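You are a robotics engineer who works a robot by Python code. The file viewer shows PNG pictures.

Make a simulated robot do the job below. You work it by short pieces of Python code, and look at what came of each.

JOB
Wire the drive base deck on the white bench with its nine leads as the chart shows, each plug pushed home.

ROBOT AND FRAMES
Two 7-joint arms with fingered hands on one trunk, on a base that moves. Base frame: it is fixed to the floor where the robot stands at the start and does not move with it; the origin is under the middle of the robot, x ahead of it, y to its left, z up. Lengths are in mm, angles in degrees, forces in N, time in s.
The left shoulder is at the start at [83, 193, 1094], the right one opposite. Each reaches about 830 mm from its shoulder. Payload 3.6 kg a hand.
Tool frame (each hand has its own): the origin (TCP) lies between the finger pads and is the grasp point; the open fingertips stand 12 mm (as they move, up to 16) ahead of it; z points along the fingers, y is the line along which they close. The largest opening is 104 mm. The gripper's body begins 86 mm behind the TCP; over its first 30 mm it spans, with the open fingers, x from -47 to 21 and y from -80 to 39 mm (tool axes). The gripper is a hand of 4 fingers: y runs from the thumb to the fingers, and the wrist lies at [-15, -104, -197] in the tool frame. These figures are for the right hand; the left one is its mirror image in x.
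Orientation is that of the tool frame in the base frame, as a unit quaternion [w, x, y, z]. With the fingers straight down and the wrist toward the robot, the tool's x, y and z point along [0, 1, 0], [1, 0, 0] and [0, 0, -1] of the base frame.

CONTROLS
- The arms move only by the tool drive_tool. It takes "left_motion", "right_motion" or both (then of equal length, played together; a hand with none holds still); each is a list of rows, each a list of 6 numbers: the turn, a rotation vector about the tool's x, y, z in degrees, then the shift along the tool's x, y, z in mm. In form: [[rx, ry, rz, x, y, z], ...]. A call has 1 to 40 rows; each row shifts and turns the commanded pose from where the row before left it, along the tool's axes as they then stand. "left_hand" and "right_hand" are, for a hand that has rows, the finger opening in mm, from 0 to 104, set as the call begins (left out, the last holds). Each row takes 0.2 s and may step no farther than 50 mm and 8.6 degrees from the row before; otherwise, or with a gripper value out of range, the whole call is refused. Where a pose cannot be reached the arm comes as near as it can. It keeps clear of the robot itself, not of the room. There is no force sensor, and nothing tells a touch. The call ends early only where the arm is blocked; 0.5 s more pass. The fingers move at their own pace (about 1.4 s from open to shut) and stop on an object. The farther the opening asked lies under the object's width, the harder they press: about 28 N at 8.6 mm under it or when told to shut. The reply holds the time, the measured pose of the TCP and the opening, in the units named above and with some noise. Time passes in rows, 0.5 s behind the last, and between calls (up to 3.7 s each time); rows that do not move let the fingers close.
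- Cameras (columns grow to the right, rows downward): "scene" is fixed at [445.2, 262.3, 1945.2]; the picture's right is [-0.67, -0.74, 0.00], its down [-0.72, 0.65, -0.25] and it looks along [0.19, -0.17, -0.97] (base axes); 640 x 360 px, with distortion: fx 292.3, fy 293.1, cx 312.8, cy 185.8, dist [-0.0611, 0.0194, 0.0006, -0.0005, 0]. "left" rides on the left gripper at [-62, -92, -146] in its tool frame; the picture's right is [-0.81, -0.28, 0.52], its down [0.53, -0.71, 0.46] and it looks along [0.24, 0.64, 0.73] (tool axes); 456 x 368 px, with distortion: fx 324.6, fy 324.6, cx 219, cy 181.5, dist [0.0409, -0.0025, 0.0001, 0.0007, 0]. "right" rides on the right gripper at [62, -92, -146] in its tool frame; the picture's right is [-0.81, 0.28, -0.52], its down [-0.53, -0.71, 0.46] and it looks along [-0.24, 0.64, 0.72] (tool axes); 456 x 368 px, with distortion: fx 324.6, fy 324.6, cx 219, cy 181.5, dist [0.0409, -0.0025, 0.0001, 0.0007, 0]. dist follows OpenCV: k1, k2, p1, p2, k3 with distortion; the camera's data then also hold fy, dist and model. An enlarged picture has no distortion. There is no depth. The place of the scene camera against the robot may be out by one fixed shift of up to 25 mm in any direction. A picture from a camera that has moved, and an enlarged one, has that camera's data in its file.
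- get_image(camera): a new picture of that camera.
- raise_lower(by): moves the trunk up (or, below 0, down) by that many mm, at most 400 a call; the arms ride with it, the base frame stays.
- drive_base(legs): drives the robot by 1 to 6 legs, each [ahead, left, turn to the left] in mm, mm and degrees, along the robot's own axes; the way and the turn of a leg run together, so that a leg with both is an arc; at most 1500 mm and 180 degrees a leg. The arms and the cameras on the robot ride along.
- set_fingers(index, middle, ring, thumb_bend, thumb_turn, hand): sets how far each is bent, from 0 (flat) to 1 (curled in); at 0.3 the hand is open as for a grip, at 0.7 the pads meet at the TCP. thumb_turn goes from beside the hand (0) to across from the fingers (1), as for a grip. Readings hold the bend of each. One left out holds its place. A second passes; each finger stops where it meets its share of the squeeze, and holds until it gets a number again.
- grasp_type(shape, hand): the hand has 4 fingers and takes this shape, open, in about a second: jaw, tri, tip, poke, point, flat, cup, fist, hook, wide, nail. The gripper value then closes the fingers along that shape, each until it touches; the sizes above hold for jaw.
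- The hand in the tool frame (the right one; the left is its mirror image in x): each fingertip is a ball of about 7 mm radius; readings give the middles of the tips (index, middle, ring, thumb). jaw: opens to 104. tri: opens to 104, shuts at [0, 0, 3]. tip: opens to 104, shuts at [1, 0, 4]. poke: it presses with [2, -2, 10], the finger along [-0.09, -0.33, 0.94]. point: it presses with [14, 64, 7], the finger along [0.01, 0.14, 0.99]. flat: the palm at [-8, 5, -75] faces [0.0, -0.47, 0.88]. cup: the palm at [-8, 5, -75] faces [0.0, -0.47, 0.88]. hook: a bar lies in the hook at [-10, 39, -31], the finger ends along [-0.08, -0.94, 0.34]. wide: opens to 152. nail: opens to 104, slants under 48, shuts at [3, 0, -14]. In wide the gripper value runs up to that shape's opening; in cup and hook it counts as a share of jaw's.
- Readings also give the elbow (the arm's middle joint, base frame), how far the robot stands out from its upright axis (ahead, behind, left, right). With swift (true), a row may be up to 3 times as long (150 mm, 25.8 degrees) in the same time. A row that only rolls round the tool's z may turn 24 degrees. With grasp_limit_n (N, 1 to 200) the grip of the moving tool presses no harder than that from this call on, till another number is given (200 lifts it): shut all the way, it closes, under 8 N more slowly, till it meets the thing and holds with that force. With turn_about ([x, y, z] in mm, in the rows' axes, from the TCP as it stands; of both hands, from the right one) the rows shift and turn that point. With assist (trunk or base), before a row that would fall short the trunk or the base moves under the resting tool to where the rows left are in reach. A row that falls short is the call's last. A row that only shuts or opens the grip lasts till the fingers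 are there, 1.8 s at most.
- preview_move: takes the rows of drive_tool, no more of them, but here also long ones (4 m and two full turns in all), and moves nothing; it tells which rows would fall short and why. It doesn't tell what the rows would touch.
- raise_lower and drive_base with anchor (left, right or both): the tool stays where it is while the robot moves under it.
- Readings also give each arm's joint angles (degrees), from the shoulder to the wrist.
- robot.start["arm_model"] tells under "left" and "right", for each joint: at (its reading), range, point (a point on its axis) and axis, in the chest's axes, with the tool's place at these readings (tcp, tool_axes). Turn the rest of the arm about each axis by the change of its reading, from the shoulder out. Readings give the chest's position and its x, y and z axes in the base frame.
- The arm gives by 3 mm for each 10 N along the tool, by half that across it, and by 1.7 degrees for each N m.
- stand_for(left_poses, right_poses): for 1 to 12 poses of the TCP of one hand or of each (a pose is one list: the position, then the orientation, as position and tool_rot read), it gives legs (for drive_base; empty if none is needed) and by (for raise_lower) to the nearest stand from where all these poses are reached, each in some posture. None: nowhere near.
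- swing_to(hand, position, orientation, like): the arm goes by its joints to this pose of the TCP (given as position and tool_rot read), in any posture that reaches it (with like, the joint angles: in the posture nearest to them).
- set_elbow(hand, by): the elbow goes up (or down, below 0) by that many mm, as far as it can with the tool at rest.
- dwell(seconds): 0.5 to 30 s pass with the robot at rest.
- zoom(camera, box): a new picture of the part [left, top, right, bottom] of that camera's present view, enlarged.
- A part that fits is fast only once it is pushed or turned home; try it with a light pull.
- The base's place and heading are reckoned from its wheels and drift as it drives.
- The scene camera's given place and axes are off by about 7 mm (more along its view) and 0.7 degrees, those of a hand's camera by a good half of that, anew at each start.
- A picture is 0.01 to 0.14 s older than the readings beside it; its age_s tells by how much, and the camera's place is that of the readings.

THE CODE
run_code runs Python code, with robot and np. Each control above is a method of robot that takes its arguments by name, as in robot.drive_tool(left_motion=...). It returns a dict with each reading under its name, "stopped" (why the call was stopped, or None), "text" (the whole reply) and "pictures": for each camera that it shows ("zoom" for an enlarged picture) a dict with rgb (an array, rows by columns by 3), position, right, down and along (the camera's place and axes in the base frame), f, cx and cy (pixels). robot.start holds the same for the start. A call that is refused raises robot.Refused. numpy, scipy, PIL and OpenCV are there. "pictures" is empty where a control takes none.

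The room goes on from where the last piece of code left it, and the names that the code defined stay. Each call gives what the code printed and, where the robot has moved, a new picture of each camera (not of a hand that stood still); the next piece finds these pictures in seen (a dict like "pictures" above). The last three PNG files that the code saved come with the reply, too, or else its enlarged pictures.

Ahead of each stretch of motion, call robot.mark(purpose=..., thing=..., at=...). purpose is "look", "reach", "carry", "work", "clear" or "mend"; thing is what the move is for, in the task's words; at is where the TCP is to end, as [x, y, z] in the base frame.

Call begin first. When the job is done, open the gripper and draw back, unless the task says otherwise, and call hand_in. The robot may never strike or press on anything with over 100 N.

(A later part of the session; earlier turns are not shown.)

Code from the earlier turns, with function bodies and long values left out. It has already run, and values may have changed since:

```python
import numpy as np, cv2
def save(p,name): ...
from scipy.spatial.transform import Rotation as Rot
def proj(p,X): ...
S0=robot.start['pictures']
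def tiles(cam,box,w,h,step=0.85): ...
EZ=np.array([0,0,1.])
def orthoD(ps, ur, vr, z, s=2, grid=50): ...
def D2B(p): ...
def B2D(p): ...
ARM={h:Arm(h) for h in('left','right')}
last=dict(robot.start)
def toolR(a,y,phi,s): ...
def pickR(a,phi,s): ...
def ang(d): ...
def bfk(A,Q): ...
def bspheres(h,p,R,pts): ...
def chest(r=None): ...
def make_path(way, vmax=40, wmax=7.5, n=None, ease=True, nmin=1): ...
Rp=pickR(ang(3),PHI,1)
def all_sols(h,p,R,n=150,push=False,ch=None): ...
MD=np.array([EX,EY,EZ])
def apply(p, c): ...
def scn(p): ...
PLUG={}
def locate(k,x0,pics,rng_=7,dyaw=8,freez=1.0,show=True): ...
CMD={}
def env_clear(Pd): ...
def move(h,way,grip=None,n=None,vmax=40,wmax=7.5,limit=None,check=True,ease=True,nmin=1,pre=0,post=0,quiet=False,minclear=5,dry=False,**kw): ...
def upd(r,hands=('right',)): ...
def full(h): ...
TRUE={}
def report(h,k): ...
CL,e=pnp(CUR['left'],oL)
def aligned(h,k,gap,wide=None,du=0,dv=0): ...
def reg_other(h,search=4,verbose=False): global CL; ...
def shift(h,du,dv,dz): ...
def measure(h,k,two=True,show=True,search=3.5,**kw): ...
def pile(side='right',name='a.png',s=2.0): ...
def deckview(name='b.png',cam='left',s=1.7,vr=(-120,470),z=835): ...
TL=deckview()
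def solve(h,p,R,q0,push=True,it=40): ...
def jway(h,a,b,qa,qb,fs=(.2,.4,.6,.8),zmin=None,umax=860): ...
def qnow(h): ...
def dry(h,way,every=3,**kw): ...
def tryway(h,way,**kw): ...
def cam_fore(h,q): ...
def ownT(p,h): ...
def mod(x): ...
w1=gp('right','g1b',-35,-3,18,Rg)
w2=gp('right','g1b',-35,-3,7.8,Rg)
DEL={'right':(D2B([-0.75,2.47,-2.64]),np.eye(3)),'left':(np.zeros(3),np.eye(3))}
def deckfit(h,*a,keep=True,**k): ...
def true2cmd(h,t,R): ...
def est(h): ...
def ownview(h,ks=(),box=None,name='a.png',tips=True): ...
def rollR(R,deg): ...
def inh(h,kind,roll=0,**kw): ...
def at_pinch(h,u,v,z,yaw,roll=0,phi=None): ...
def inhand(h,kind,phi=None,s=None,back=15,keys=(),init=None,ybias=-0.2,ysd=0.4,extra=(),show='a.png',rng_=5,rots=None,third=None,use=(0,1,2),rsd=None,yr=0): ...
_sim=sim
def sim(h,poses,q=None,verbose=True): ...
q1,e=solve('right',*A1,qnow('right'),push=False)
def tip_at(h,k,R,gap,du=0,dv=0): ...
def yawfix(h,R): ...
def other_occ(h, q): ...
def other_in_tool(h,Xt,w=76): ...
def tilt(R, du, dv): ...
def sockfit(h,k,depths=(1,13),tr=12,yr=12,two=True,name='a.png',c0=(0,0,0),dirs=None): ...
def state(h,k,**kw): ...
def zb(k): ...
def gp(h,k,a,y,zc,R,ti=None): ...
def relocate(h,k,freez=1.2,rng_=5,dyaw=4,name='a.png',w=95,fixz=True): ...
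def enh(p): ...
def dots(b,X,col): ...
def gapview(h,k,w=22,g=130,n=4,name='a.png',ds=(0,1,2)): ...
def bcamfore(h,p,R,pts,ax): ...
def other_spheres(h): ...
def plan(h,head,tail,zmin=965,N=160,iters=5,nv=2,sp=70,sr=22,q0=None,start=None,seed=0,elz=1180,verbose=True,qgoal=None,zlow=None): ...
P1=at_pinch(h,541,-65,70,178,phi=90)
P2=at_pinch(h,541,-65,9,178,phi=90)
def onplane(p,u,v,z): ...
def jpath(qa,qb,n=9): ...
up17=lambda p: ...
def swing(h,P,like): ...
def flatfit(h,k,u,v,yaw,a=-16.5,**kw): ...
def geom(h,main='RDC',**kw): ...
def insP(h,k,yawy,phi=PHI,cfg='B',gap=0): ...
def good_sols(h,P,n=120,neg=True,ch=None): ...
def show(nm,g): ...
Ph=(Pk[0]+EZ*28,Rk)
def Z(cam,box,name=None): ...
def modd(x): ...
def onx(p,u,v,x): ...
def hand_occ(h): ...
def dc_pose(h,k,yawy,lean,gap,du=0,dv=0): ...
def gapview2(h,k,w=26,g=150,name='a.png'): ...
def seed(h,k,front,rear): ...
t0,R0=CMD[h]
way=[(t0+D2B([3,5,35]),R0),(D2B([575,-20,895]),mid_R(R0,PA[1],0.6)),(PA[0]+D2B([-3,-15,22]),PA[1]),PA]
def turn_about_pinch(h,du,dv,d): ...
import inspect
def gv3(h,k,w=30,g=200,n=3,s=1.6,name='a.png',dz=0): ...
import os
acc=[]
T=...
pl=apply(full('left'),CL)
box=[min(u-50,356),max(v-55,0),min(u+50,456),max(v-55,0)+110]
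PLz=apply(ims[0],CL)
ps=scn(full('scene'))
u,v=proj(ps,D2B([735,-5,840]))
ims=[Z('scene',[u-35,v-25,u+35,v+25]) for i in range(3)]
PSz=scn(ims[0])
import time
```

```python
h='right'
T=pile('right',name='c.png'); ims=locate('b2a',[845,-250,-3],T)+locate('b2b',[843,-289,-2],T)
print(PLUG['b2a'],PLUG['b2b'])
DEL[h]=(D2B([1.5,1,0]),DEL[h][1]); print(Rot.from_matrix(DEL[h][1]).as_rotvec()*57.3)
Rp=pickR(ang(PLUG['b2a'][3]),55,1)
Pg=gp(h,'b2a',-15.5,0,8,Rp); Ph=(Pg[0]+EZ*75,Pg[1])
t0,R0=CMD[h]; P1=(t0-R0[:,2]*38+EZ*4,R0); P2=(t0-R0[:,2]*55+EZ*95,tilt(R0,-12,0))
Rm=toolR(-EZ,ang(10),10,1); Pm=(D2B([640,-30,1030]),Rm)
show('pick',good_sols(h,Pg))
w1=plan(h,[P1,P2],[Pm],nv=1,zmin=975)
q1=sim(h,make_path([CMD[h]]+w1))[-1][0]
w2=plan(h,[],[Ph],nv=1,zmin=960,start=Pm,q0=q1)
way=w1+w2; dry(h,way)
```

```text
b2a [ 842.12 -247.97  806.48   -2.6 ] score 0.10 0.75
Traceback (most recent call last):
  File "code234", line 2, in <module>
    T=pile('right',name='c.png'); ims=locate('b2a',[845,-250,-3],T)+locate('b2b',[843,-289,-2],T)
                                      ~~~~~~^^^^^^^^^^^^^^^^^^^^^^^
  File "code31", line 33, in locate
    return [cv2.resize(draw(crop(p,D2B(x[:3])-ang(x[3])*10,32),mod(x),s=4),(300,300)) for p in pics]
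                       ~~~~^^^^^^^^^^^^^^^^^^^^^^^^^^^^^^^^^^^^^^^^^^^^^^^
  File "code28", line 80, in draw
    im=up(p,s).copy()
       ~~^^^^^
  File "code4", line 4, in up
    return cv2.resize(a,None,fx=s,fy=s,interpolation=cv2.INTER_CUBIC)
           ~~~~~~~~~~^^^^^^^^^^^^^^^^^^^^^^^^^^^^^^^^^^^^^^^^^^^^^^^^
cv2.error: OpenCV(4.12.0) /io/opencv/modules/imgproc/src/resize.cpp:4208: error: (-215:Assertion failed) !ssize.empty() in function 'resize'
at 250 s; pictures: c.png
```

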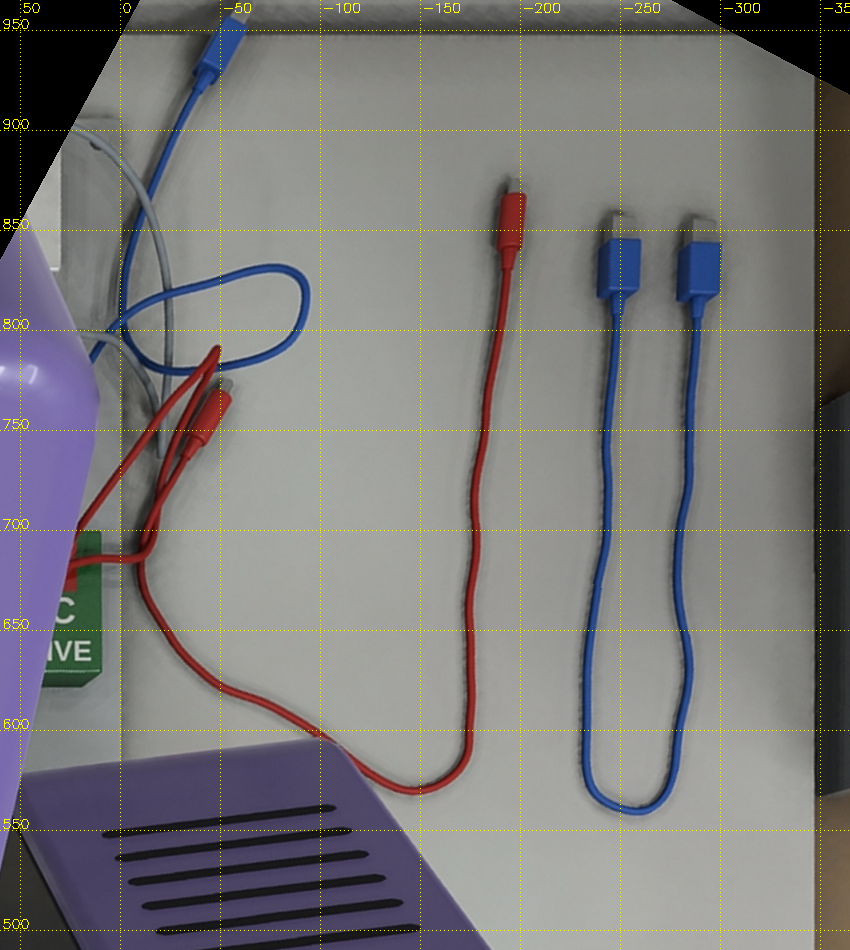

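```python
def sloc(k,x0,**kw):
    ps=scn(full('scene')); u,v=proj(ps,D2B([x0[0],x0[1],806])-ang(x0[-1])*10)
    zs=[Z('scene',[u-30,v-17,u+30,v+17]) for i in range(3)]; p=scn(zs[0]); p['rgb']=np.mean([z['rgb'] for z in zs],0).astype(np.uint8)
    return locate(k,x0,[p],**kw)[0]
ims=[sloc('b2a',[843,-249,-3]),sloc('b2b',[841,-289,-2])]; save(np.hstack(ims),'a.png')
DEL[h]=(D2B([1.5,1,0]),DEL[h][1]); print(Rot.from_matrix(DEL[h][1]).as_rotvec()*57.3)
Rp=pickR(ang(PLUG['b2a'][3]),55,1)
Pg=gp(h,'b2a',-15.5,0,8,Rp); Ph=(Pg[0]+EZ*75,Pg[1])
t0,R0=CMD[h]; P1=(t0-R0[:,2]*38+EZ*4,R0); P2=(t0-R0[:,2]*55+EZ*95,tilt(R0,-12,0))
Rm=toolR(-EZ,ang(10),10,1); Pm=(D2B([640,-30,1030]),Rm)
show('pick',good_sols(h,Pg))
w1=plan(h,[P1,P2],[Pm],nv=1,zmin=975)
q1=sim(h,make_path([CMD[h]]+w1))[-1][0]
w2=plan(h,[],[Ph],nv=1,zmin=960,start=Pm,q0=q1)
way=w1+w2; dry(h,way)
```

```text
b2a [ 842.03 -248.19  806.43   -2.56] score 0.59 0.82
b2b [ 839.99 -287.94  806.5    -2.5 ] score 0.59 0.83
[-0.48 -0.12 -0.35]
   pick [ 15.  39.  11.  81.  -3. -56. 112.] m59 cl30 el[ 421.  -85. 1011.]
cost 187.3 pen(err,marg,sing,clear,cam,elbow,low) [150.6  12.    0.    0.    0.    0.    0. ] end [  -4.   36.   48.  143.   53. -101.    4.] vias [[806.0, 4.0, 975.0]]
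right rows 21 max err 56.1 min clear 33 (sphere 9) min margin 1 end [ -6.  38.  48. 143.  53. -99.   6.] elbow [ 328. -105. 1034.]
cost 43.7 pen(err,marg,sing,clear,cam,elbow,low) [ 4. 12.  0.  0.  0.  0.  0.] end [ 11.  48.  13.  93.   6. -67. 113.] vias [[874.0, -215.0, 974.0]]
right rows 39 max err 56.3 min clear 33 (sphere 9) min margin 1 end [  9.  54.   7.  93.   9. -66. 121.] elbow [ 414. -142. 1071.]
[577. 156. 857.] [ -27.    0.   26.  123.   94.  -73. -170.] 0.0 33 [ 181.   75. 1019.]
[549. 146. 961.] [ -38.    8.   35.  143.   98.  -72. -141.] 26.7 131 [ 151.   26. 1065.]
[619. 105. 970.] [ -28.   14.   36.  143.   82.  -63. -109.] 45.3 126 [ 195.   -5. 1034.]
[723.  49. 971.] [ -8.  27.  30. 138.  63. -64. -80.] 0.0 161 [305. -52. 998.]
[805.   4. 975.] [ 13.  32.  19. 128.  41. -73. -55.] 0.0 113 [405. -62. 993.]
[750.  -7. 996.] [ 10.  31.  25. 138.  38. -87. -32.] 0.0 151 [392. -59. 990.]
[ 657.  -26. 1025.] [ -2.  33.  44. 143.  49. -98.  -8.] 48.0 206 [ 340.  -83. 1012.]
[ 656.  -42. 1028.] [ -8.  43.  48. 143.  56. -96.  17.] 13.6 225 [ 336. -126. 1055.]
[ 742. -107. 1014.] [ -0.  56.  39. 117.  61. -85.  28.] 0.0 167 [ 386. -159. 1095.]
[ 834. -178.  993.] [ 25.  68.  10.  81.  72. -73.  30.] 0.0 94 [ 461. -172. 1144.]
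[ 875. -217.  969.] [ 46.  63.  -4.  59.  71. -71.  36.] 0.0 61 [ 508. -154. 1139.]
[ 870. -229.  940.] [ 23.  66.   2.  78.  54. -56.  74.] 0.0 81 [ 457. -168. 1131.]
[ 845. -242.  905.] [ 12.  60.   6.  90.  23. -60. 109.] 0.0 78 [ 428. -157. 1097.]
right hand would fall short: row 4, 5, 6, 17, 18, 19, 20 (row 4: joint 4 at its end (1 is at the shoulder); short by 13.0 mm and 1.0 degrees; another posture of the arm reaches the last pose; with assist the robot looks for a place from which the rows are in reach)
at 250 s; pictures: scene, a.png
```

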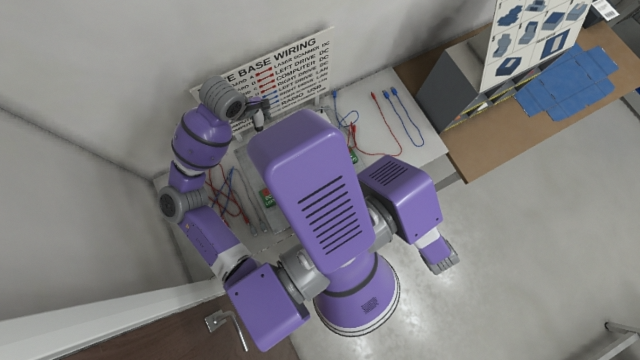

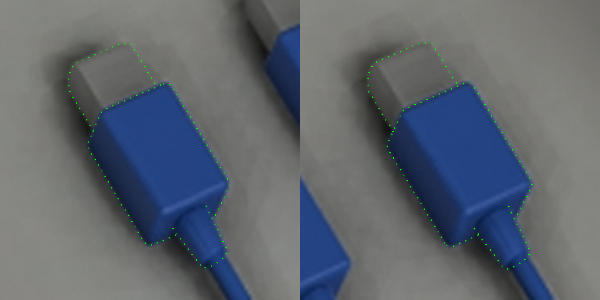

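```python
print(ARM['right'].lo,ARM['right'].hi, ARM['left'].lo,ARM['left'].hi)
ch=chest()
for hh in('right','left'):
    p,R,pts,ax=bfk(ARM[hh],np.array(last[hh+'_joint angles'],float)[None]); print(hh,np.round((pts[0]@ch[1].T+ch[0])@MD.T))
```

```text
[ -66.  -23. -147.    2. -164. -115. -172.] [170. 147. 147. 144. 164. 115. 172.] [ -66.  -23. -147.    2. -164. -115. -172.] [170. 147. 147. 144. 164. 115. 172.]
right [[ 379.  179. 1253.]
 [ 387.  112. 1253.]
 [ 322.   84. 1191.]
 [ 192.   14. 1027.]
 [ 276.    3.  980.]
 [ 466.    2.  935.]
 [ 493.   48.  920.]]
left [[ 349.  427. 1253.]
 [ 341.  494. 1253.]
 [ 428.  526. 1240.]
 [ 641.  581. 1229.]
 [ 689.  520. 1287.]
 [ 731.  376. 1413.]
 [ 739.  362. 1361.]]
at 250 s; pictures: none, as the robot has not moved
```

```python
ZONES=[([570,-60,0],[890,175,935])]   # room taken by wired cords (deck axes)
def zone_clear(P):
    out=np.full(len(P),1e3)
    for lo,hi in ZONES:
        d=np.maximum(np.array(lo)-P,P-np.array(hi)); out=np.minimum(out,np.linalg.norm(np.maximum(d,0),axis=1)+np.minimum(d.max(1),0))
    return out
def allsph(h,p,R,pts):
    S,rad=bspheres(h,p,R,pts); m=1 if h=='right' else -1
    F=[(0,0,0,16),(0,-35,-25,14),(0,30,-25,14),(-25,20,-35,16)]
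    return np.concatenate([S,np.stack([p+R@np.array([m*x,y,z],float) for x,y,z,r in F],1)],1),np.r_[rad,[f[3] for f in F]]
def goal_q(h,P,qa,n=200,neg=True,wd=0.25,show_=False):
    Q,m,cl,el=all_sols(h,*P,n)
    if not len(Q): return None
    p,R,pts,ax=bfk(ARM[h],Q); s_,d_=bcamfore(h,p,R,pts,ax); ok=(cl>3)&~((s_>35)&(d_<66))&(np.abs(Q[:,5])>25)
    if neg: ok&=(Q[:,5]<0)&(Q[:,1]<88)&(Q[:,0]<110)
    if not ok.any(): return None
    sc=np.where(ok,np.minimum(m,35)-wd*np.linalg.norm(Q-qa,axis=1)*.3-np.maximum(0,el[:,2]-1120)*.1+np.minimum(cl,30)*.3,-1e9); return Q[np.argmax(sc)]
def jplan(h,head,tail,qgoal=None,N=200,iters=7,M=24,q0=None,start=None,seed=0,extra=None,verbose=True,cz=12,sd0=14):
    A=ARM[h]; ch=chest(); rg=np.random.default_rng(seed); st=start or CMD[h]; qa=np.array(last[h+'_joint angles'] if q0 is None else q0,float)
    qa=_sim(h,make_path([st]+head,ease=False) if head else [st],qa,verbose=False)[-1][0]
    qb=goal_q(h,tail[0],qa) if qgoal is None else _sim(h,[tail[0]]*3,qgoal,verbose=False)[-1][0]
    s=np.linspace(0,1,M+1); b1=4*s*(1-s); b2=b1*(2*s-1)*1.5; base=qa+np.outer(s,qb-qa); OS,orad=other_spheres(h)
    def ev(X):
        n=len(X); Q=(base+b1[:,None]*X[:,None,0]+b2[:,None]*X[:,None,1]).reshape(-1,7); p,R,pts,ax=bfk(A,Q)
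        S,rad=allsph(h,p,R,pts); W=S@ch[1].T+ch[0]; D=W@MD.T; F=D.reshape(-1,3)
        cl=(env_clear(F).reshape(len(Q),-1)-rad).min(1).reshape(n,-1); zc=(zone_clear(F).reshape(len(Q),-1)-rad).min(1).reshape(n,-1)
        oc=(np.linalg.norm(W[:,:,None]-OS,axis=3)-rad[:,None]-orad).min((1,2)).reshape(n,-1)
        bc=(np.linalg.norm((S-[0,0,0])[:,3:,:2],axis=2)-rad[3:]-150).min(1).reshape(n,-1)
        s_,d_=bcamfore(h,p,R,pts,ax); m=np.minimum(Q-A.lo,A.hi-Q).min(1).reshape(n,-1)
        def short(x,want,ramp): 
            w=np.minimum(want,np.minimum(x[:,:1]+ramp*s*M,x[:,-1:]+ramp*(1-s)*M)); return np.maximum(0,w-x).max(1)
        Pw=(p@ch[1].T+ch[0]).reshape(n,-1,3); Rw=(ch[1]@R).reshape(n,-1,3,3)
        dl=np.linalg.norm(np.diff(Pw,axis=1),axis=2)/40; da=np.degrees(np.arccos(np.clip(((Rw[:,1:]*Rw[:,:-1]).sum((2,3))-1)/2,-1,1)))/7.5
        Qn=Q.reshape(n,-1,7)
        pen=np.c_[short(m,16,1.5)*.8,short(np.abs(Qn[:,:,5]),32,2)*.5,short(cl,35,6)*.5,short(zc,cz,8)*.4,short(oc,45,5)*.5,short(bc,30,5)*.3,np.clip(np.minimum(s_-30,72-d_),0,30).reshape(n,-1).max(1)*.6]
        c=np.hypot(dl,da).sum(1)+np.abs(np.diff(Qn,axis=1)).max(2).sum(1)/25+pen.sum(1)+np.abs(X).sum((1,2))*.01
        if extra: c=c+extra(Pw@MD.T,Rw)
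        return c,pen,Pw,Rw
    mu=np.zeros((2,7)); sd=np.full((2,7),float(sd0)); best=(1e9,mu)
    for it in range(iters):
        X=mu+sd*rg.standard_normal((N,2,7)); X[0]=mu; X[1]=best[1]; c,pen,Pw,Rw=ev(X); o=np.argsort(c); el=X[o[:N//10]]; mu=el.mean(0); sd=el.std(0)*1.05+sd*.15
        best=(c[o[0]],X[o[0]].copy(),pen[o[0]],Pw[o[0]],Rw[o[0]])
    if verbose: print('cost %.1f'%best[0],'pen(marg,sing,clear,cords,other,body,cam)',best[2].round(1),'from',qa.round(),'to',qb.round())
    return list(head)+list(zip(best[3][2:-1:2],best[4][2:-1:2]))+list(tail)
print(B2D(chest()[0]),chest()[1].round(2))
t0,R0=CMD[h]; P1=(t0-R0[:,2]*36+EZ*3,R0)
t_=time.time(); way=jplan(h,[P1],[Ph],iters=10); print(time.time()-t_); dry(h,way,every=2)
```

```text
[ 345.06  300.67 1259.5 ] [[ 0.94  0.13  0.33]
 [-0.12  0.99 -0.04]
 [-0.33 -0.    0.94]]
cost 45.2 pen(marg,sing,clear,cords,other,body,cam) [0. 0. 0. 0. 0. 0. 0.] from [ -29.   -3.   29.  125.   94.  -76. -170.] to [ 32.  13.  44.  93. -13. -64.  66.]
3.388843059539795
right rows 30 max err 0.0 min clear 35 (sphere 9) min margin 3 end [ 33.  12.  45.  93. -14. -64.  65.] elbow [487.  39. 965.]
[578. 157. 859.] [ -28.    1.   25.  124.   95.  -71. -169.] 0.0 35 [ 179.   68. 1022.]
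[545. 122. 878.] [ -34.   -4.   33.  128.  100.  -73. -163.] 0.0 71 [ 151.   89. 1048.]
[537.  59. 887.] [ -38.   -1.   41.  127.  107.  -70. -151.] 0.0 86 [ 141.   69. 1064.]
[531.   2. 901.] [ -40.    2.   49.  126.  112.  -67. -137.] 0.0 105 [ 135.   51. 1077.]
[521. -46. 928.] [ -42.    3.   57.  126.  116.  -64. -121.] 0.0 146 [ 128.   41. 1091.]
[524. -86. 956.] [ -43.    5.   64.  127.  116.  -61. -102.] 0.0 187 [ 128.   27. 1097.]
[ 532. -119.  978.] [-42.   8.  69. 127. 114. -57. -83.] 0.0 215 [ 133.   12. 1098.]
[ 557. -147.  988.] [-40.  12.  70. 126. 106. -51. -62.] 0.0 187 [ 146.   -9. 1093.]
[ 596. -175.  986.] [-37.  17.  67. 125.  91. -42. -37.] 0.0 151 [ 167.  -34. 1083.]
[ 647. -204.  978.] [-29.  23.  61. 123.  67. -39.  -7.] 0.0 121 [ 207.  -56. 1058.]
[ 702. -229.  976.] [-13.  25.  55. 119.  42. -47.  15.] 0.0 97 [ 275.  -55. 1012.]
[ 753. -249.  977.] [  4.  24.  49. 114.  22. -55.  30.] 0.0 80 [351. -41. 981.]
[ 794. -261.  974.] [ 18.  21.  45. 108.   5. -60.  41.] 0.0 71 [419. -18. 969.]
[ 819. -261.  951.] [ 28.  17.  43. 101.  -8. -63.  52.] 0.0 72 [466.  10. 967.]
[ 823. -253.  905.] [ 32.  13.  45.  95. -13. -64.  62.] 0.0 78 [485.  33. 966.]
every row is in reach
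at 250 s; pictures: scene
```

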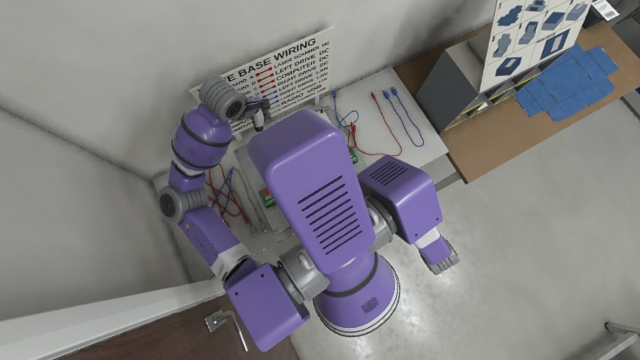

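```python
robot.mark(purpose='reach',thing='blue lead plug for LASER SCANNER LAN',at=list(map(float,Pg[0])))
r=move(h,way)
if r and not r['stopped']:
    r=robot.grasp_type(shape='tip',hand=h); upd(r,hands=(h,))
    relocate(h,'b2a',rng_=6)
```

```text
right rows 30 max err 0.0 min clear 35 (sphere 9) min margin 3 end [ 33.  12.  45.  93. -14. -64.  65.] elbow [487.  39. 965.]
t=256.3 stopped=None | right uvz=[ 820.87 -246.91  887.2 ] w=24.2 tips=[[1.5, 19.7, -14.0], [2.4, -20.1, -15.5]] q=[32, 13, 44, 94, -13, -64, 66] elbow=[479.  37. 965.]
  read-cmd [-1.24  1.47  0.68] ang 0.24
t=257.2 stopped=None | right uvz=[ 821.09 -246.54  887.1 ] w=92.0 tips=[[-0.7, 57.8, 2.1], [1.1, -57.5, 1.7]] q=[32, 13, 44, 94, -13, -64, 66] elbow=[479.  37. 965.]
b2a [ 842.49 -249.96  806.03   -3.37] dz -0.64 +- 0.72 score 0.67 0.86 tips(a,left,up) [-17.54 -56.31  84.83 -17.95  58.99  86.19]
at 257 s; pictures: scene, right, a.png
```

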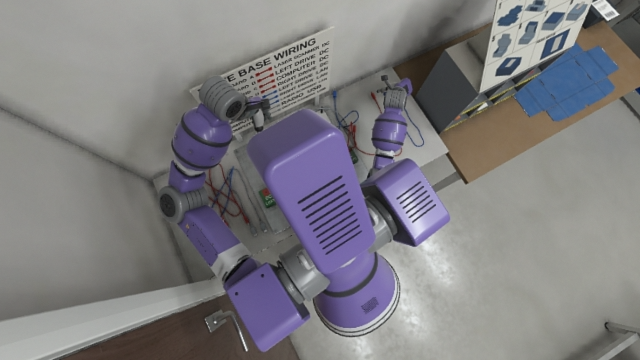

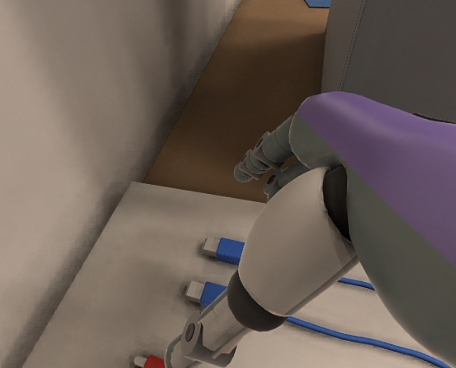

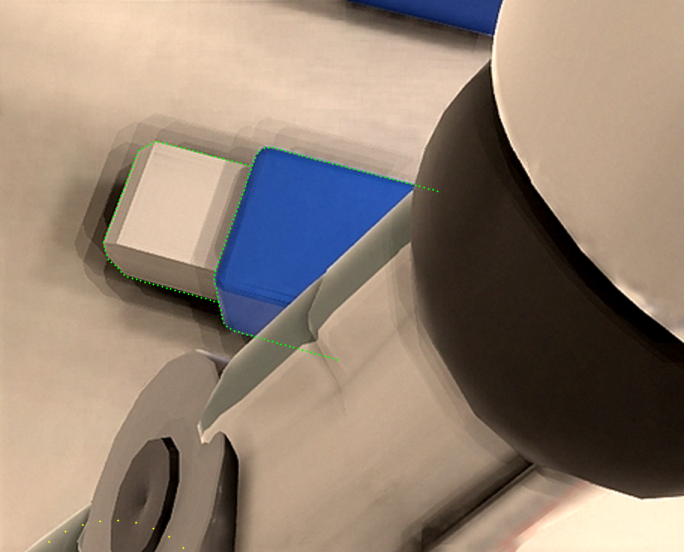

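```python
k='b2a'; Rp=pickR(ang(PLUG[k][3]),55,1)
Pg=gp(h,k,-15.5,0,8,Rp)
r=move(h,[(Pg[0]+EZ*16,Pg[1])],grip=26,n=5)
relocate(h,k,rng_=3,dyaw=2)
```

```text
right rows 5 max err 0.0 min clear 45 (sphere 9) min margin 36 end [ 30.  13.  42.  83. -15. -54.  73.] elbow [472.  32. 962.]
t=258.7 stopped=None | right uvz=[ 822.27 -249.54  826.8 ] w=29.3 tips=[[0.9, 15.4, 2.6], [0.7, -16.5, 1.0]] q=[29, 14, 41, 83, -15, -54, 74] elbow=[467.  31. 964.]
  read-cmd [-0.32  0.33 -0.08] ang 0.34
b2a [ 842.73 -248.21  807.53   -2.91] dz 0.86 +- 0.50 score 0.77 0.89 tips(a,left,up) [-16.48 -17.03  24.84 -17.3   14.88  26.04]
at 259 s; pictures: scene, right, a.png
```

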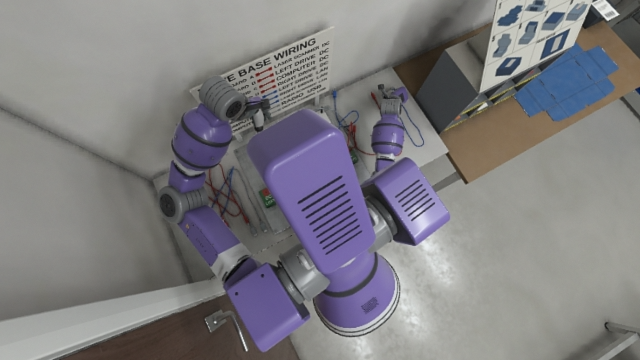

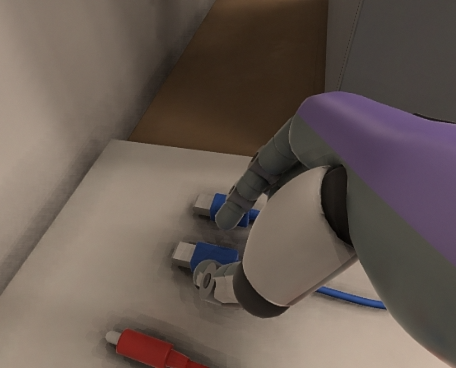

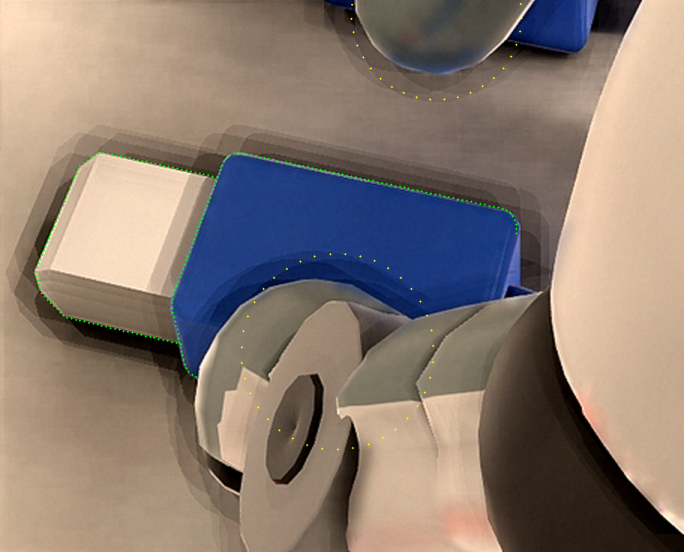

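```python
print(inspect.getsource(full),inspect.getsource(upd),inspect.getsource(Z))
Rp=pickR(ang(PLUG[k][3]),55,1); Pg=gp(h,k,-15.5,0,8,Rp)
r=move(h,[Pg],n=3)
relocate(h,k,rng_=2,dyaw=2)
```

```text
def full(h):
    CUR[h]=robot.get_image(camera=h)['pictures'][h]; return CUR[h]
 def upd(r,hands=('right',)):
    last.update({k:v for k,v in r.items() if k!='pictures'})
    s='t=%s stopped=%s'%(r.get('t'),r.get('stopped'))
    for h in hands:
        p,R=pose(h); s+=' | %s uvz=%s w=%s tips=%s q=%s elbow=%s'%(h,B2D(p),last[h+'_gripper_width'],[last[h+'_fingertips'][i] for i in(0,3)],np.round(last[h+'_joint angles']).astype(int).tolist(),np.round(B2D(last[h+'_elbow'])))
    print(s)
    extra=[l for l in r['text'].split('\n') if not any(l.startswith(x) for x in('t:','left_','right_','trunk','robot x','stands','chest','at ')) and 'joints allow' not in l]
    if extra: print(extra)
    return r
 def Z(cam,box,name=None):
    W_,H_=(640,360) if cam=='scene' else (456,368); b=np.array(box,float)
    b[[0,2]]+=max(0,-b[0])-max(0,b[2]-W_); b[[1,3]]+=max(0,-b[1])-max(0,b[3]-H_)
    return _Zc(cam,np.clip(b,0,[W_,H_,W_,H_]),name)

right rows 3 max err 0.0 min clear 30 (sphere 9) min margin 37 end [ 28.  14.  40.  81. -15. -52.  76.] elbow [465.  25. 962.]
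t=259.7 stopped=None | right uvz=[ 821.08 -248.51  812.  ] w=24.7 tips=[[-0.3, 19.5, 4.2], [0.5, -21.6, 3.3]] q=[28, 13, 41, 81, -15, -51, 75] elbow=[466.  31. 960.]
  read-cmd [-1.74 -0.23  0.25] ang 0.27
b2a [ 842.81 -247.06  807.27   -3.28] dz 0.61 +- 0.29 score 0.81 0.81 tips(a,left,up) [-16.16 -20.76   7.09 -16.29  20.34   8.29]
at 260 s; pictures: scene, right, a.png
```

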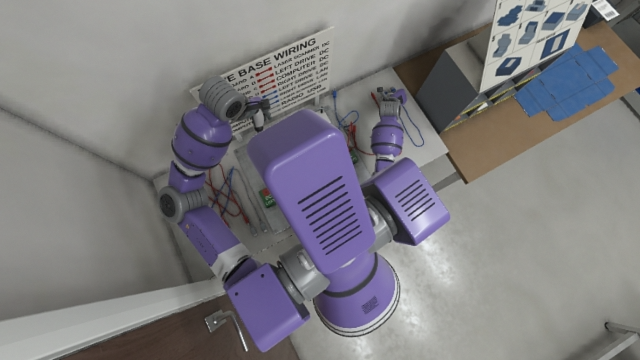

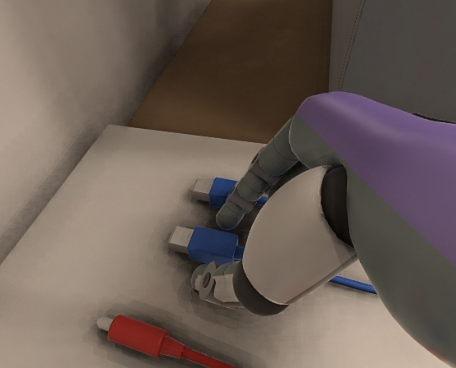

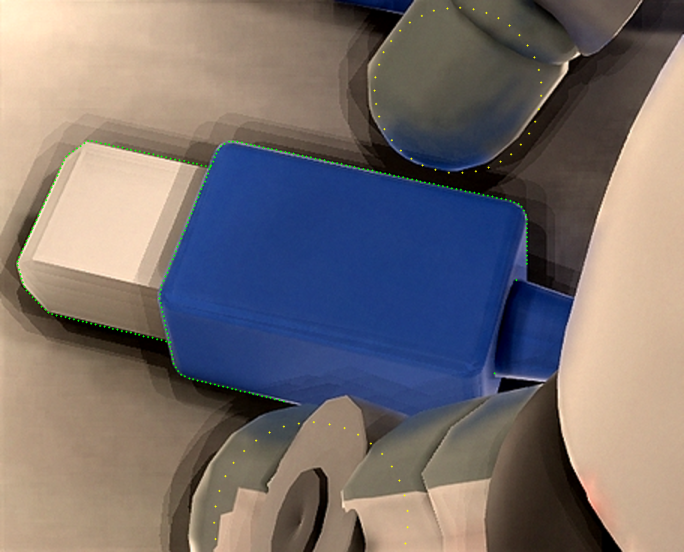

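```python
r=move(h,[shift(h,0.5,0,0.4)],grip=6,limit=200,n=1,post=4)
robot.mark(purpose='carry',thing='blue lead plug to LASER SCANNER LAN',at=list(map(float,insP(h,'SLAN',0)[0])))
r=move(h,[shift(h,-4,3,22)],n=3)
inh(h,'lan',phi=55,back=15.5)
```

```text
right rows 1 max err 0.0 min clear 30 (sphere 9) min margin 37 end [ 29.  14.  41.  80. -15. -51.  75.] elbow [468.  29. 962.]
t=261.2 stopped=None | right uvz=[ 822.42 -250.54  811.7 ] w=12.1 tips=[[1.7, 12.1, 3.4], [0.8, -12.6, 3.0]] q=[29, 13, 41, 81, -15, -51, 75] elbow=[468.  31. 960.]
  read-cmd [-0.9  -2.26 -0.45] ang 0.24
right rows 3 max err 0.0 min clear 38 (sphere 9) min margin 37 end [ 27.  14.  40.  86. -14. -56.  75.] elbow [462.  26. 961.]
t=262.3 stopped=None | right uvz=[ 818.22 -245.42  833.2 ] w=12.5 tips=[[0.9, 12.2, 4.9], [0.8, -12.6, 3.0]] q=[28, 13, 41, 86, -14, -55, 73] elbow=[465.  33. 961.]
  read-cmd [-1.1  -0.14 -0.95] ang 0.24
inhand x [-0.41  0.22  2.77  1.92  1.01 -1.63] inl 0.91 tip [22.48 -0.79 21.87] centre-mid [0.2  2.76] back 15.0
  tips in plug axes [-14.82  12.13  -2.42 -15.26 -12.73  -3.09]
at 262 s; pictures: scene, right, a.png
```

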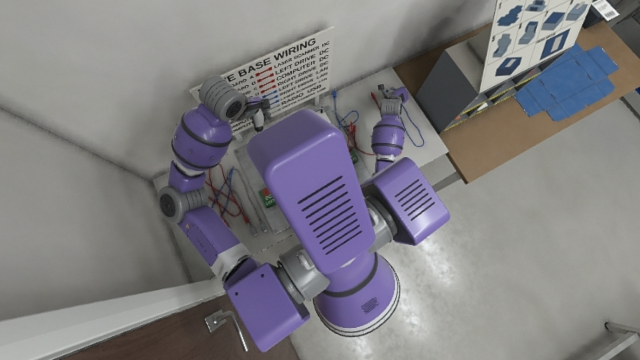

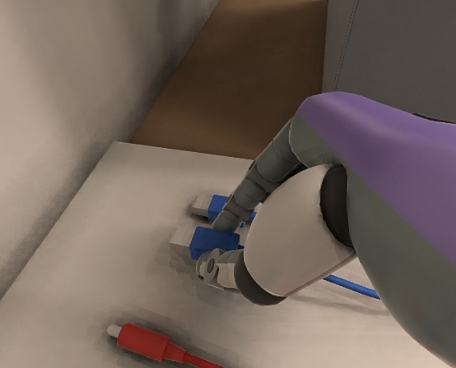

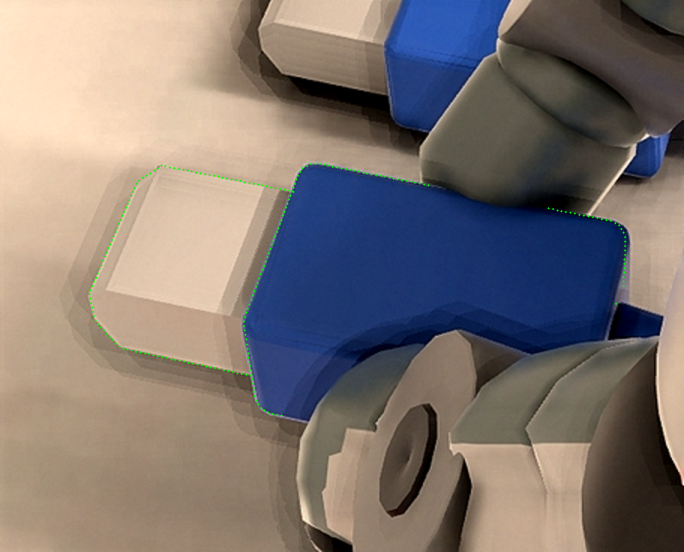

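```python
DELP=(DEL[h][0].copy(),DEL[h][1].copy()); print(B2D(DELP[0]))
DEL[h]=(D2B([2,1.5,2]),DEL[h][1]); k='SLAN'
Pv=aligned(h,k,16); Pv2=(Pv[0]+D2B([0,14,40]),Pv[1])
show('hover',good_sols(h,Pv))
ZONES=[([570,-60,0],[890,120,925]),([570,100,0],[625,175,925]),([755,100,0],[800,175,925])]
ex_=lambda P,R:np.maximum(0,np.linalg.norm(P-[810,-287,806],axis=2)-490).max(1)*.15+np.maximum(0,P[:,:,2]-985).max(1)*.1
way=jplan(h,[],[Pv2,Pv],iters=10,extra=ex_,cz=8); dry(h,way,every=2)
```

```text
[ 1.5   1.   -0.84]
   hover [  9.  -2. -37. 116. -72. -94.   5.] m21 cl38 el[349. 137. 943.]
cost 28.9 pen(marg,sing,clear,cords,other,body,cam) [0. 0. 0. 0. 0. 0. 0.] from [ 28.  13.  41.  86. -14. -56.  74.] to [ 10.  -6. -38. 120. -76. -96.  -2.]
right rows 20 max err 0.0 min clear 38 (sphere 9) min margin 17 end [  8.  -3. -36. 116. -73. -93.   5.] elbow [346. 140. 944.]
[ 818. -246.  850.] [ 28.  14.  40.  89. -15. -59.  71.] 0.0 71 [463.  26. 962.]
[ 816. -240.  899.] [ 27.  18.  33.  96. -18. -69.  65.] 0.0 96 [463.   8. 968.]
[ 814. -211.  940.] [ 27.  20.  25. 104. -24. -79.  57.] 0.0 100 [465.   0. 971.]
[ 813. -161.  968.] [ 28.  20.  15. 111. -32. -87.  50.] 0.0 95 [470.   6. 970.]
[811. -96. 981.] [ 29.  17.   4. 115. -42. -94.  40.] 0.0 87 [477.  27. 965.]
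[801. -26. 981.] [ 29.  12.  -6. 118. -52. -96.  29.] 0.0 81 [474.  63. 956.]
[782.  42. 972.] [ 27.   5. -15. 119. -61. -97.  18.] 0.0 85 [456. 101. 948.]
[749. 105. 956.] [ 21.  -1. -24. 119. -68. -96.   9.] 0.0 94 [424. 132. 942.]
[704. 161. 939.] [ 15.  -5. -34. 120. -74. -97.   2.] 0.0 97 [383. 154. 943.]
[674. 181. 903.] [  9.  -4. -38. 118. -74. -95.   2.] 0.0 57 [350. 150. 944.]
every row is in reach
at 262 s; pictures: scene
```

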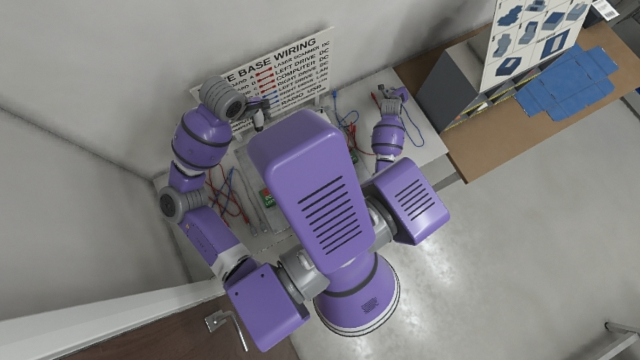

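```python
r=move(h,way)
e=measure(h,k,two=True); print(B2D(DEL[h][0]))
```

```text
right rows 20 max err 0.0 min clear 38 (sphere 9) min margin 17 end [  8.  -3. -36. 116. -73. -93.   5.] elbow [346. 140. 944.]
t=266.8 stopped=None | right uvz=[673.32 173.85 884.3 ] w=11.8 tips=[[0.9, 12.2, 4.9], [2.0, -13.6, 3.2]] q=[13, 4, -43, 116, -67, -102, 8] elbow=[377. 109. 940.]
  read-cmd [-2.46  1.42  0.35] ang 0.14
deck: true-cmd [-1.4   0.98  1.12] true-read [ 1.06 -0.44  0.76] rot [0.05 0.21 0.05] [] sd [0.03 0.04 0.02] SDC:26/38,18/24 SLAN:29/48,12/32 RLAN:36/48,13/32 RDC:27/48,0/24 F:48/48,32/32 G:48/48,32/32 H:38/48,12/32 K:48/48,31/32 DUSB:48/48,32/32
  TIP rel SLAN [-3.54 -0.28 15.07] front z 28.00 tilt u,v -0.3 0.4 yaw 0.3
inhand x [ 0.3  -0.11  2.05  1.47  4.26  1.37] inl 0.76 tip [24.51 -0.14 20.17] centre-mid [-0.11  2.06] back 15.1
  TIP rel SLAN [-2.97  2.29 14.37] front z 27.25 tilt u,v 2.5 3.8 yaw 0.8
[-1.4   0.98  1.12]
at 267 s; pictures: scene, right, a.png
```

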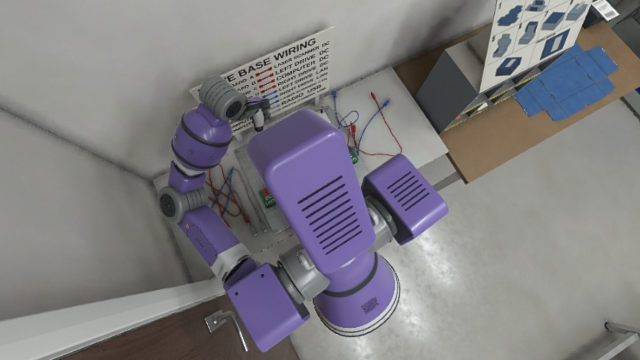

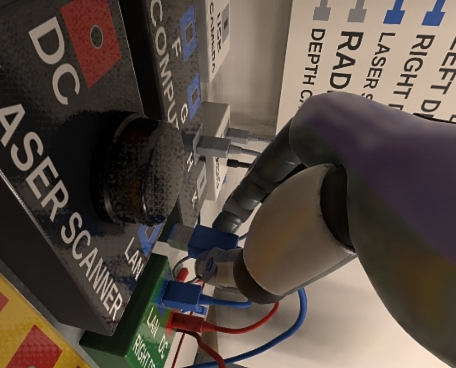

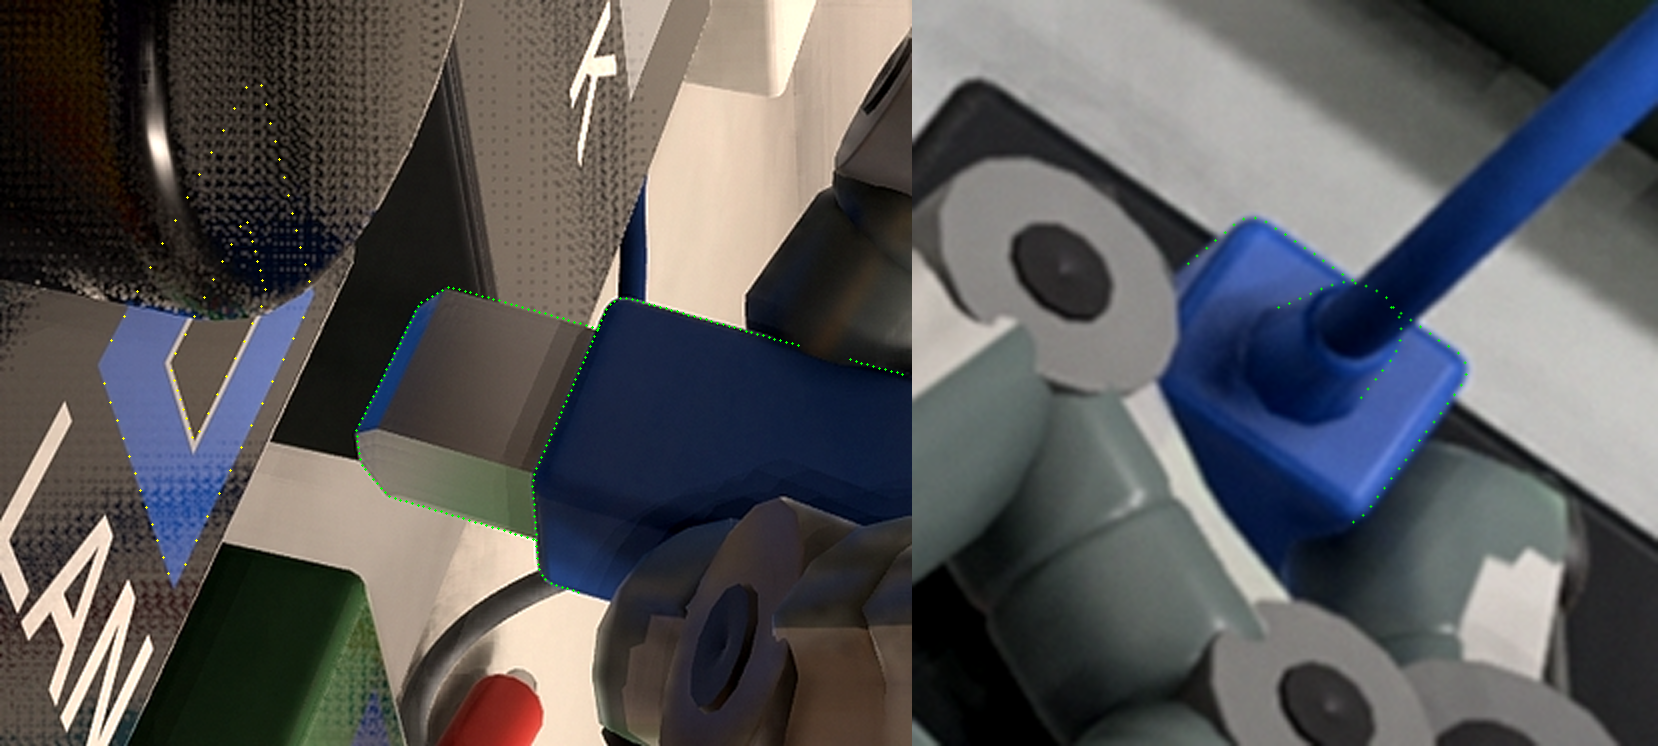

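```python
robot.mark(purpose='work',thing='blue lead plug into LASER SCANNER LAN',at=list(map(float,aligned(h,k,-12.9)[0])))
Rt=yawfix(h,tilt(TRUE[h][1],-2.5,-2.0))
P=tip_at(h,k,Rt,1.5)
r=move(h,[P],n=4)
e=measure(h,k,two=True); print(B2D(DEL[h][0]))
```

```text
right rows 4 max err 0.0 min clear 23 (sphere 9) min margin 16 end [ 10.  -2. -36. 111. -71. -95.   5.] elbow [359. 139. 942.]
t=268.2 stopped=None | right uvz=[678.29 170.17 871.2 ] w=11.9 tips=[[0.9, 11.1, 3.8], [2.0, -13.6, 3.2]] q=[15, 3, -42, 112, -66, -102, 8] elbow=[386. 113. 940.]
  read-cmd [-1.9  -1.07  0.24] ang 0.40
deck: true-cmd [ 0.15 -0.16  1.66] true-read [2.05 0.91 1.42] rot [-0.    0.17  0.12] [] sd [0.03 0.04 0.02] SDC:34/37,22/24 SLAN:20/40,9/28 RLAN:36/48,13/32 RDC:26/48,3/24 F:48/48,32/32 G:48/48,32/32 H:37/48,11/32 K:48/48,32/32 DUSB:46/46,32/32
  TIP rel SLAN [ 1.66 -1.1   2.03] front z 14.95 tilt u,v 0.3 1.9 yaw -0.1
inhand x [0.68 0.39 2.4  1.62 3.88 2.44] inl 0.76 tip [24.51  0.32 20.27] centre-mid [0.37 2.44] back 15.5
  TIP rel SLAN [ 2.13 -1.18  1.97] front z 14.89 tilt u,v 1.4 1.5 yaw -0.2
[ 0.15 -0.16  1.66]
at 268 s; pictures: scene, right, a.png
```

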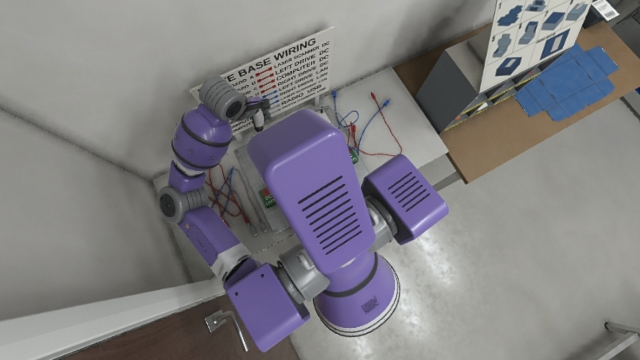

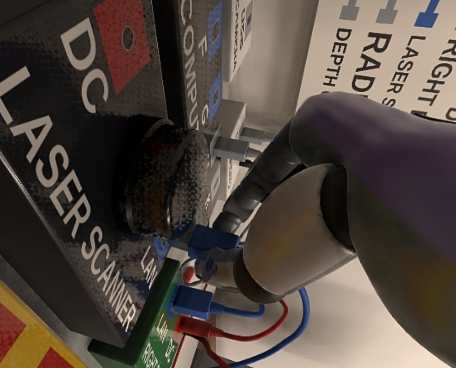

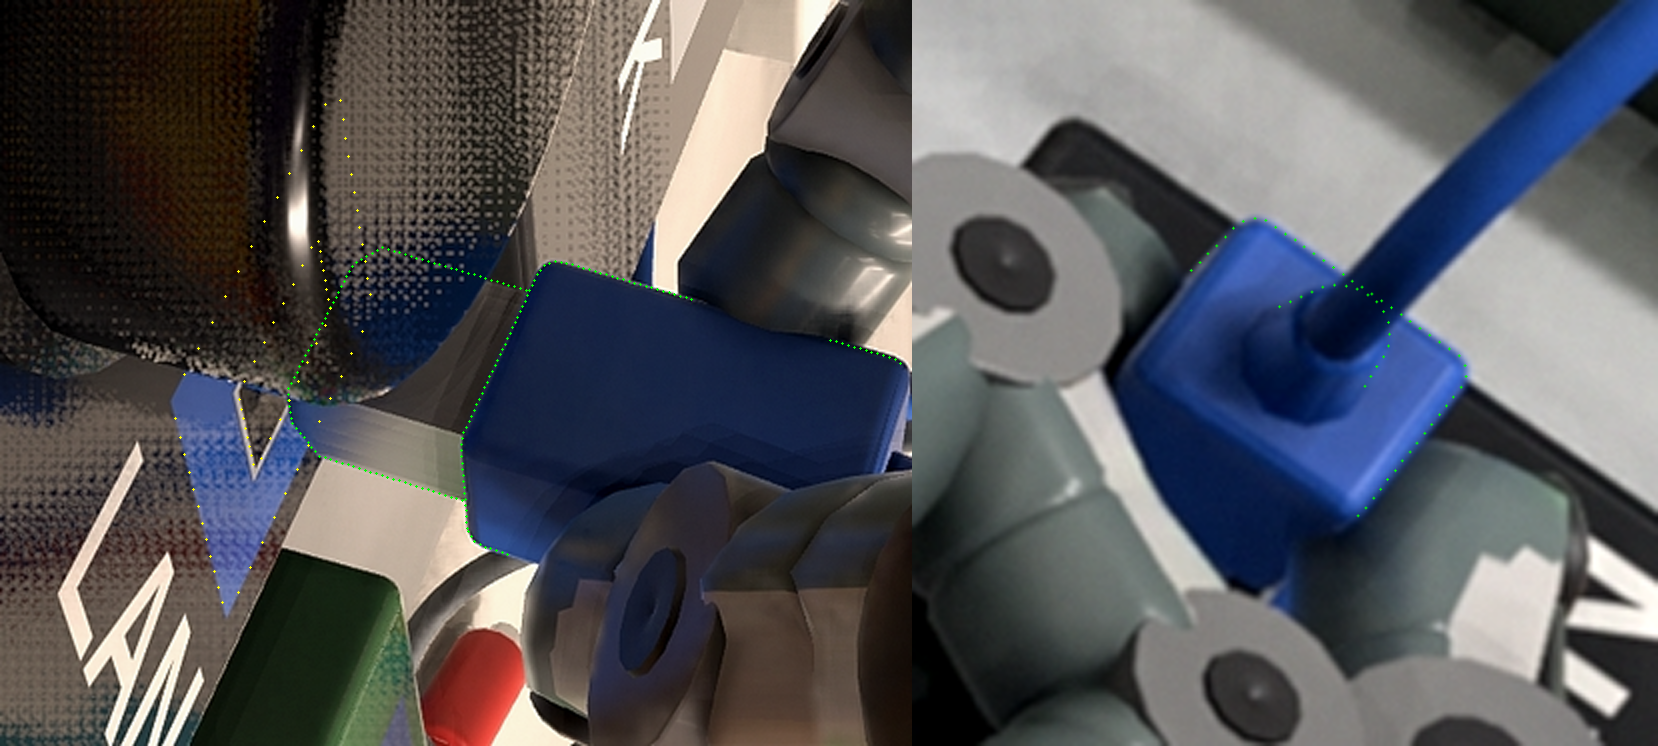

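```python
P1=shift(h,-2.3,1.4,-0.7); P2=shift(h,-2.3,1.4,-6)
r=move(h,[P1,P2],n=3,vmax=3)
e=measure(h,k,two=True); print(B2D(DEL[h][0]))
```

```text
right rows 3 max err 0.0 min clear 17 (sphere 9) min margin 16 end [ 11.  -2. -37. 110. -71. -95.   6.] elbow [360. 136. 942.]
t=269.3 stopped=None | right uvz=[678.16 171.48 864.3 ] w=12.4 tips=[[1.6, 10.7, 3.2], [0.5, -12.6, 3.3]] q=[14, 3, -42, 111, -66, -102, 9] elbow=[385. 115. 942.]
  read-cmd [ 0.27 -1.16 -0.66] ang 0.43
deck: true-cmd [ 1.33 -0.22  1.66] true-read [1.06 0.94 2.32] rot [0.08 0.18 0.09] [] sd [0.04 0.04 0.02] SDC:35/41,24/24 SLAN:19/39,5/17 RLAN:36/48,15/32 RDC:26/48,1/24 F:48/48,32/32 G:48/48,32/32 H:25/48,5/32 K:48/48,32/32 DUSB:48/48,32/32
  TIP rel SLAN [ 1.04  0.17 -4.02] front z 8.89 tilt u,v 1.4 1.5 yaw -0.2
inhand x [ 0.53 -0.08  2.24  0.62  6.37  0.11] inl 0.6 tip [24.71 -0.98 18.77] centre-mid [-0.08  2.27] back 15.3
  TIP rel SLAN [-0.28  1.51 -3.36] front z 9.53 tilt u,v -1.0 4.0 yaw 0.7
[ 1.33 -0.22  1.66]
at 269 s; pictures: scene, right, a.png
```

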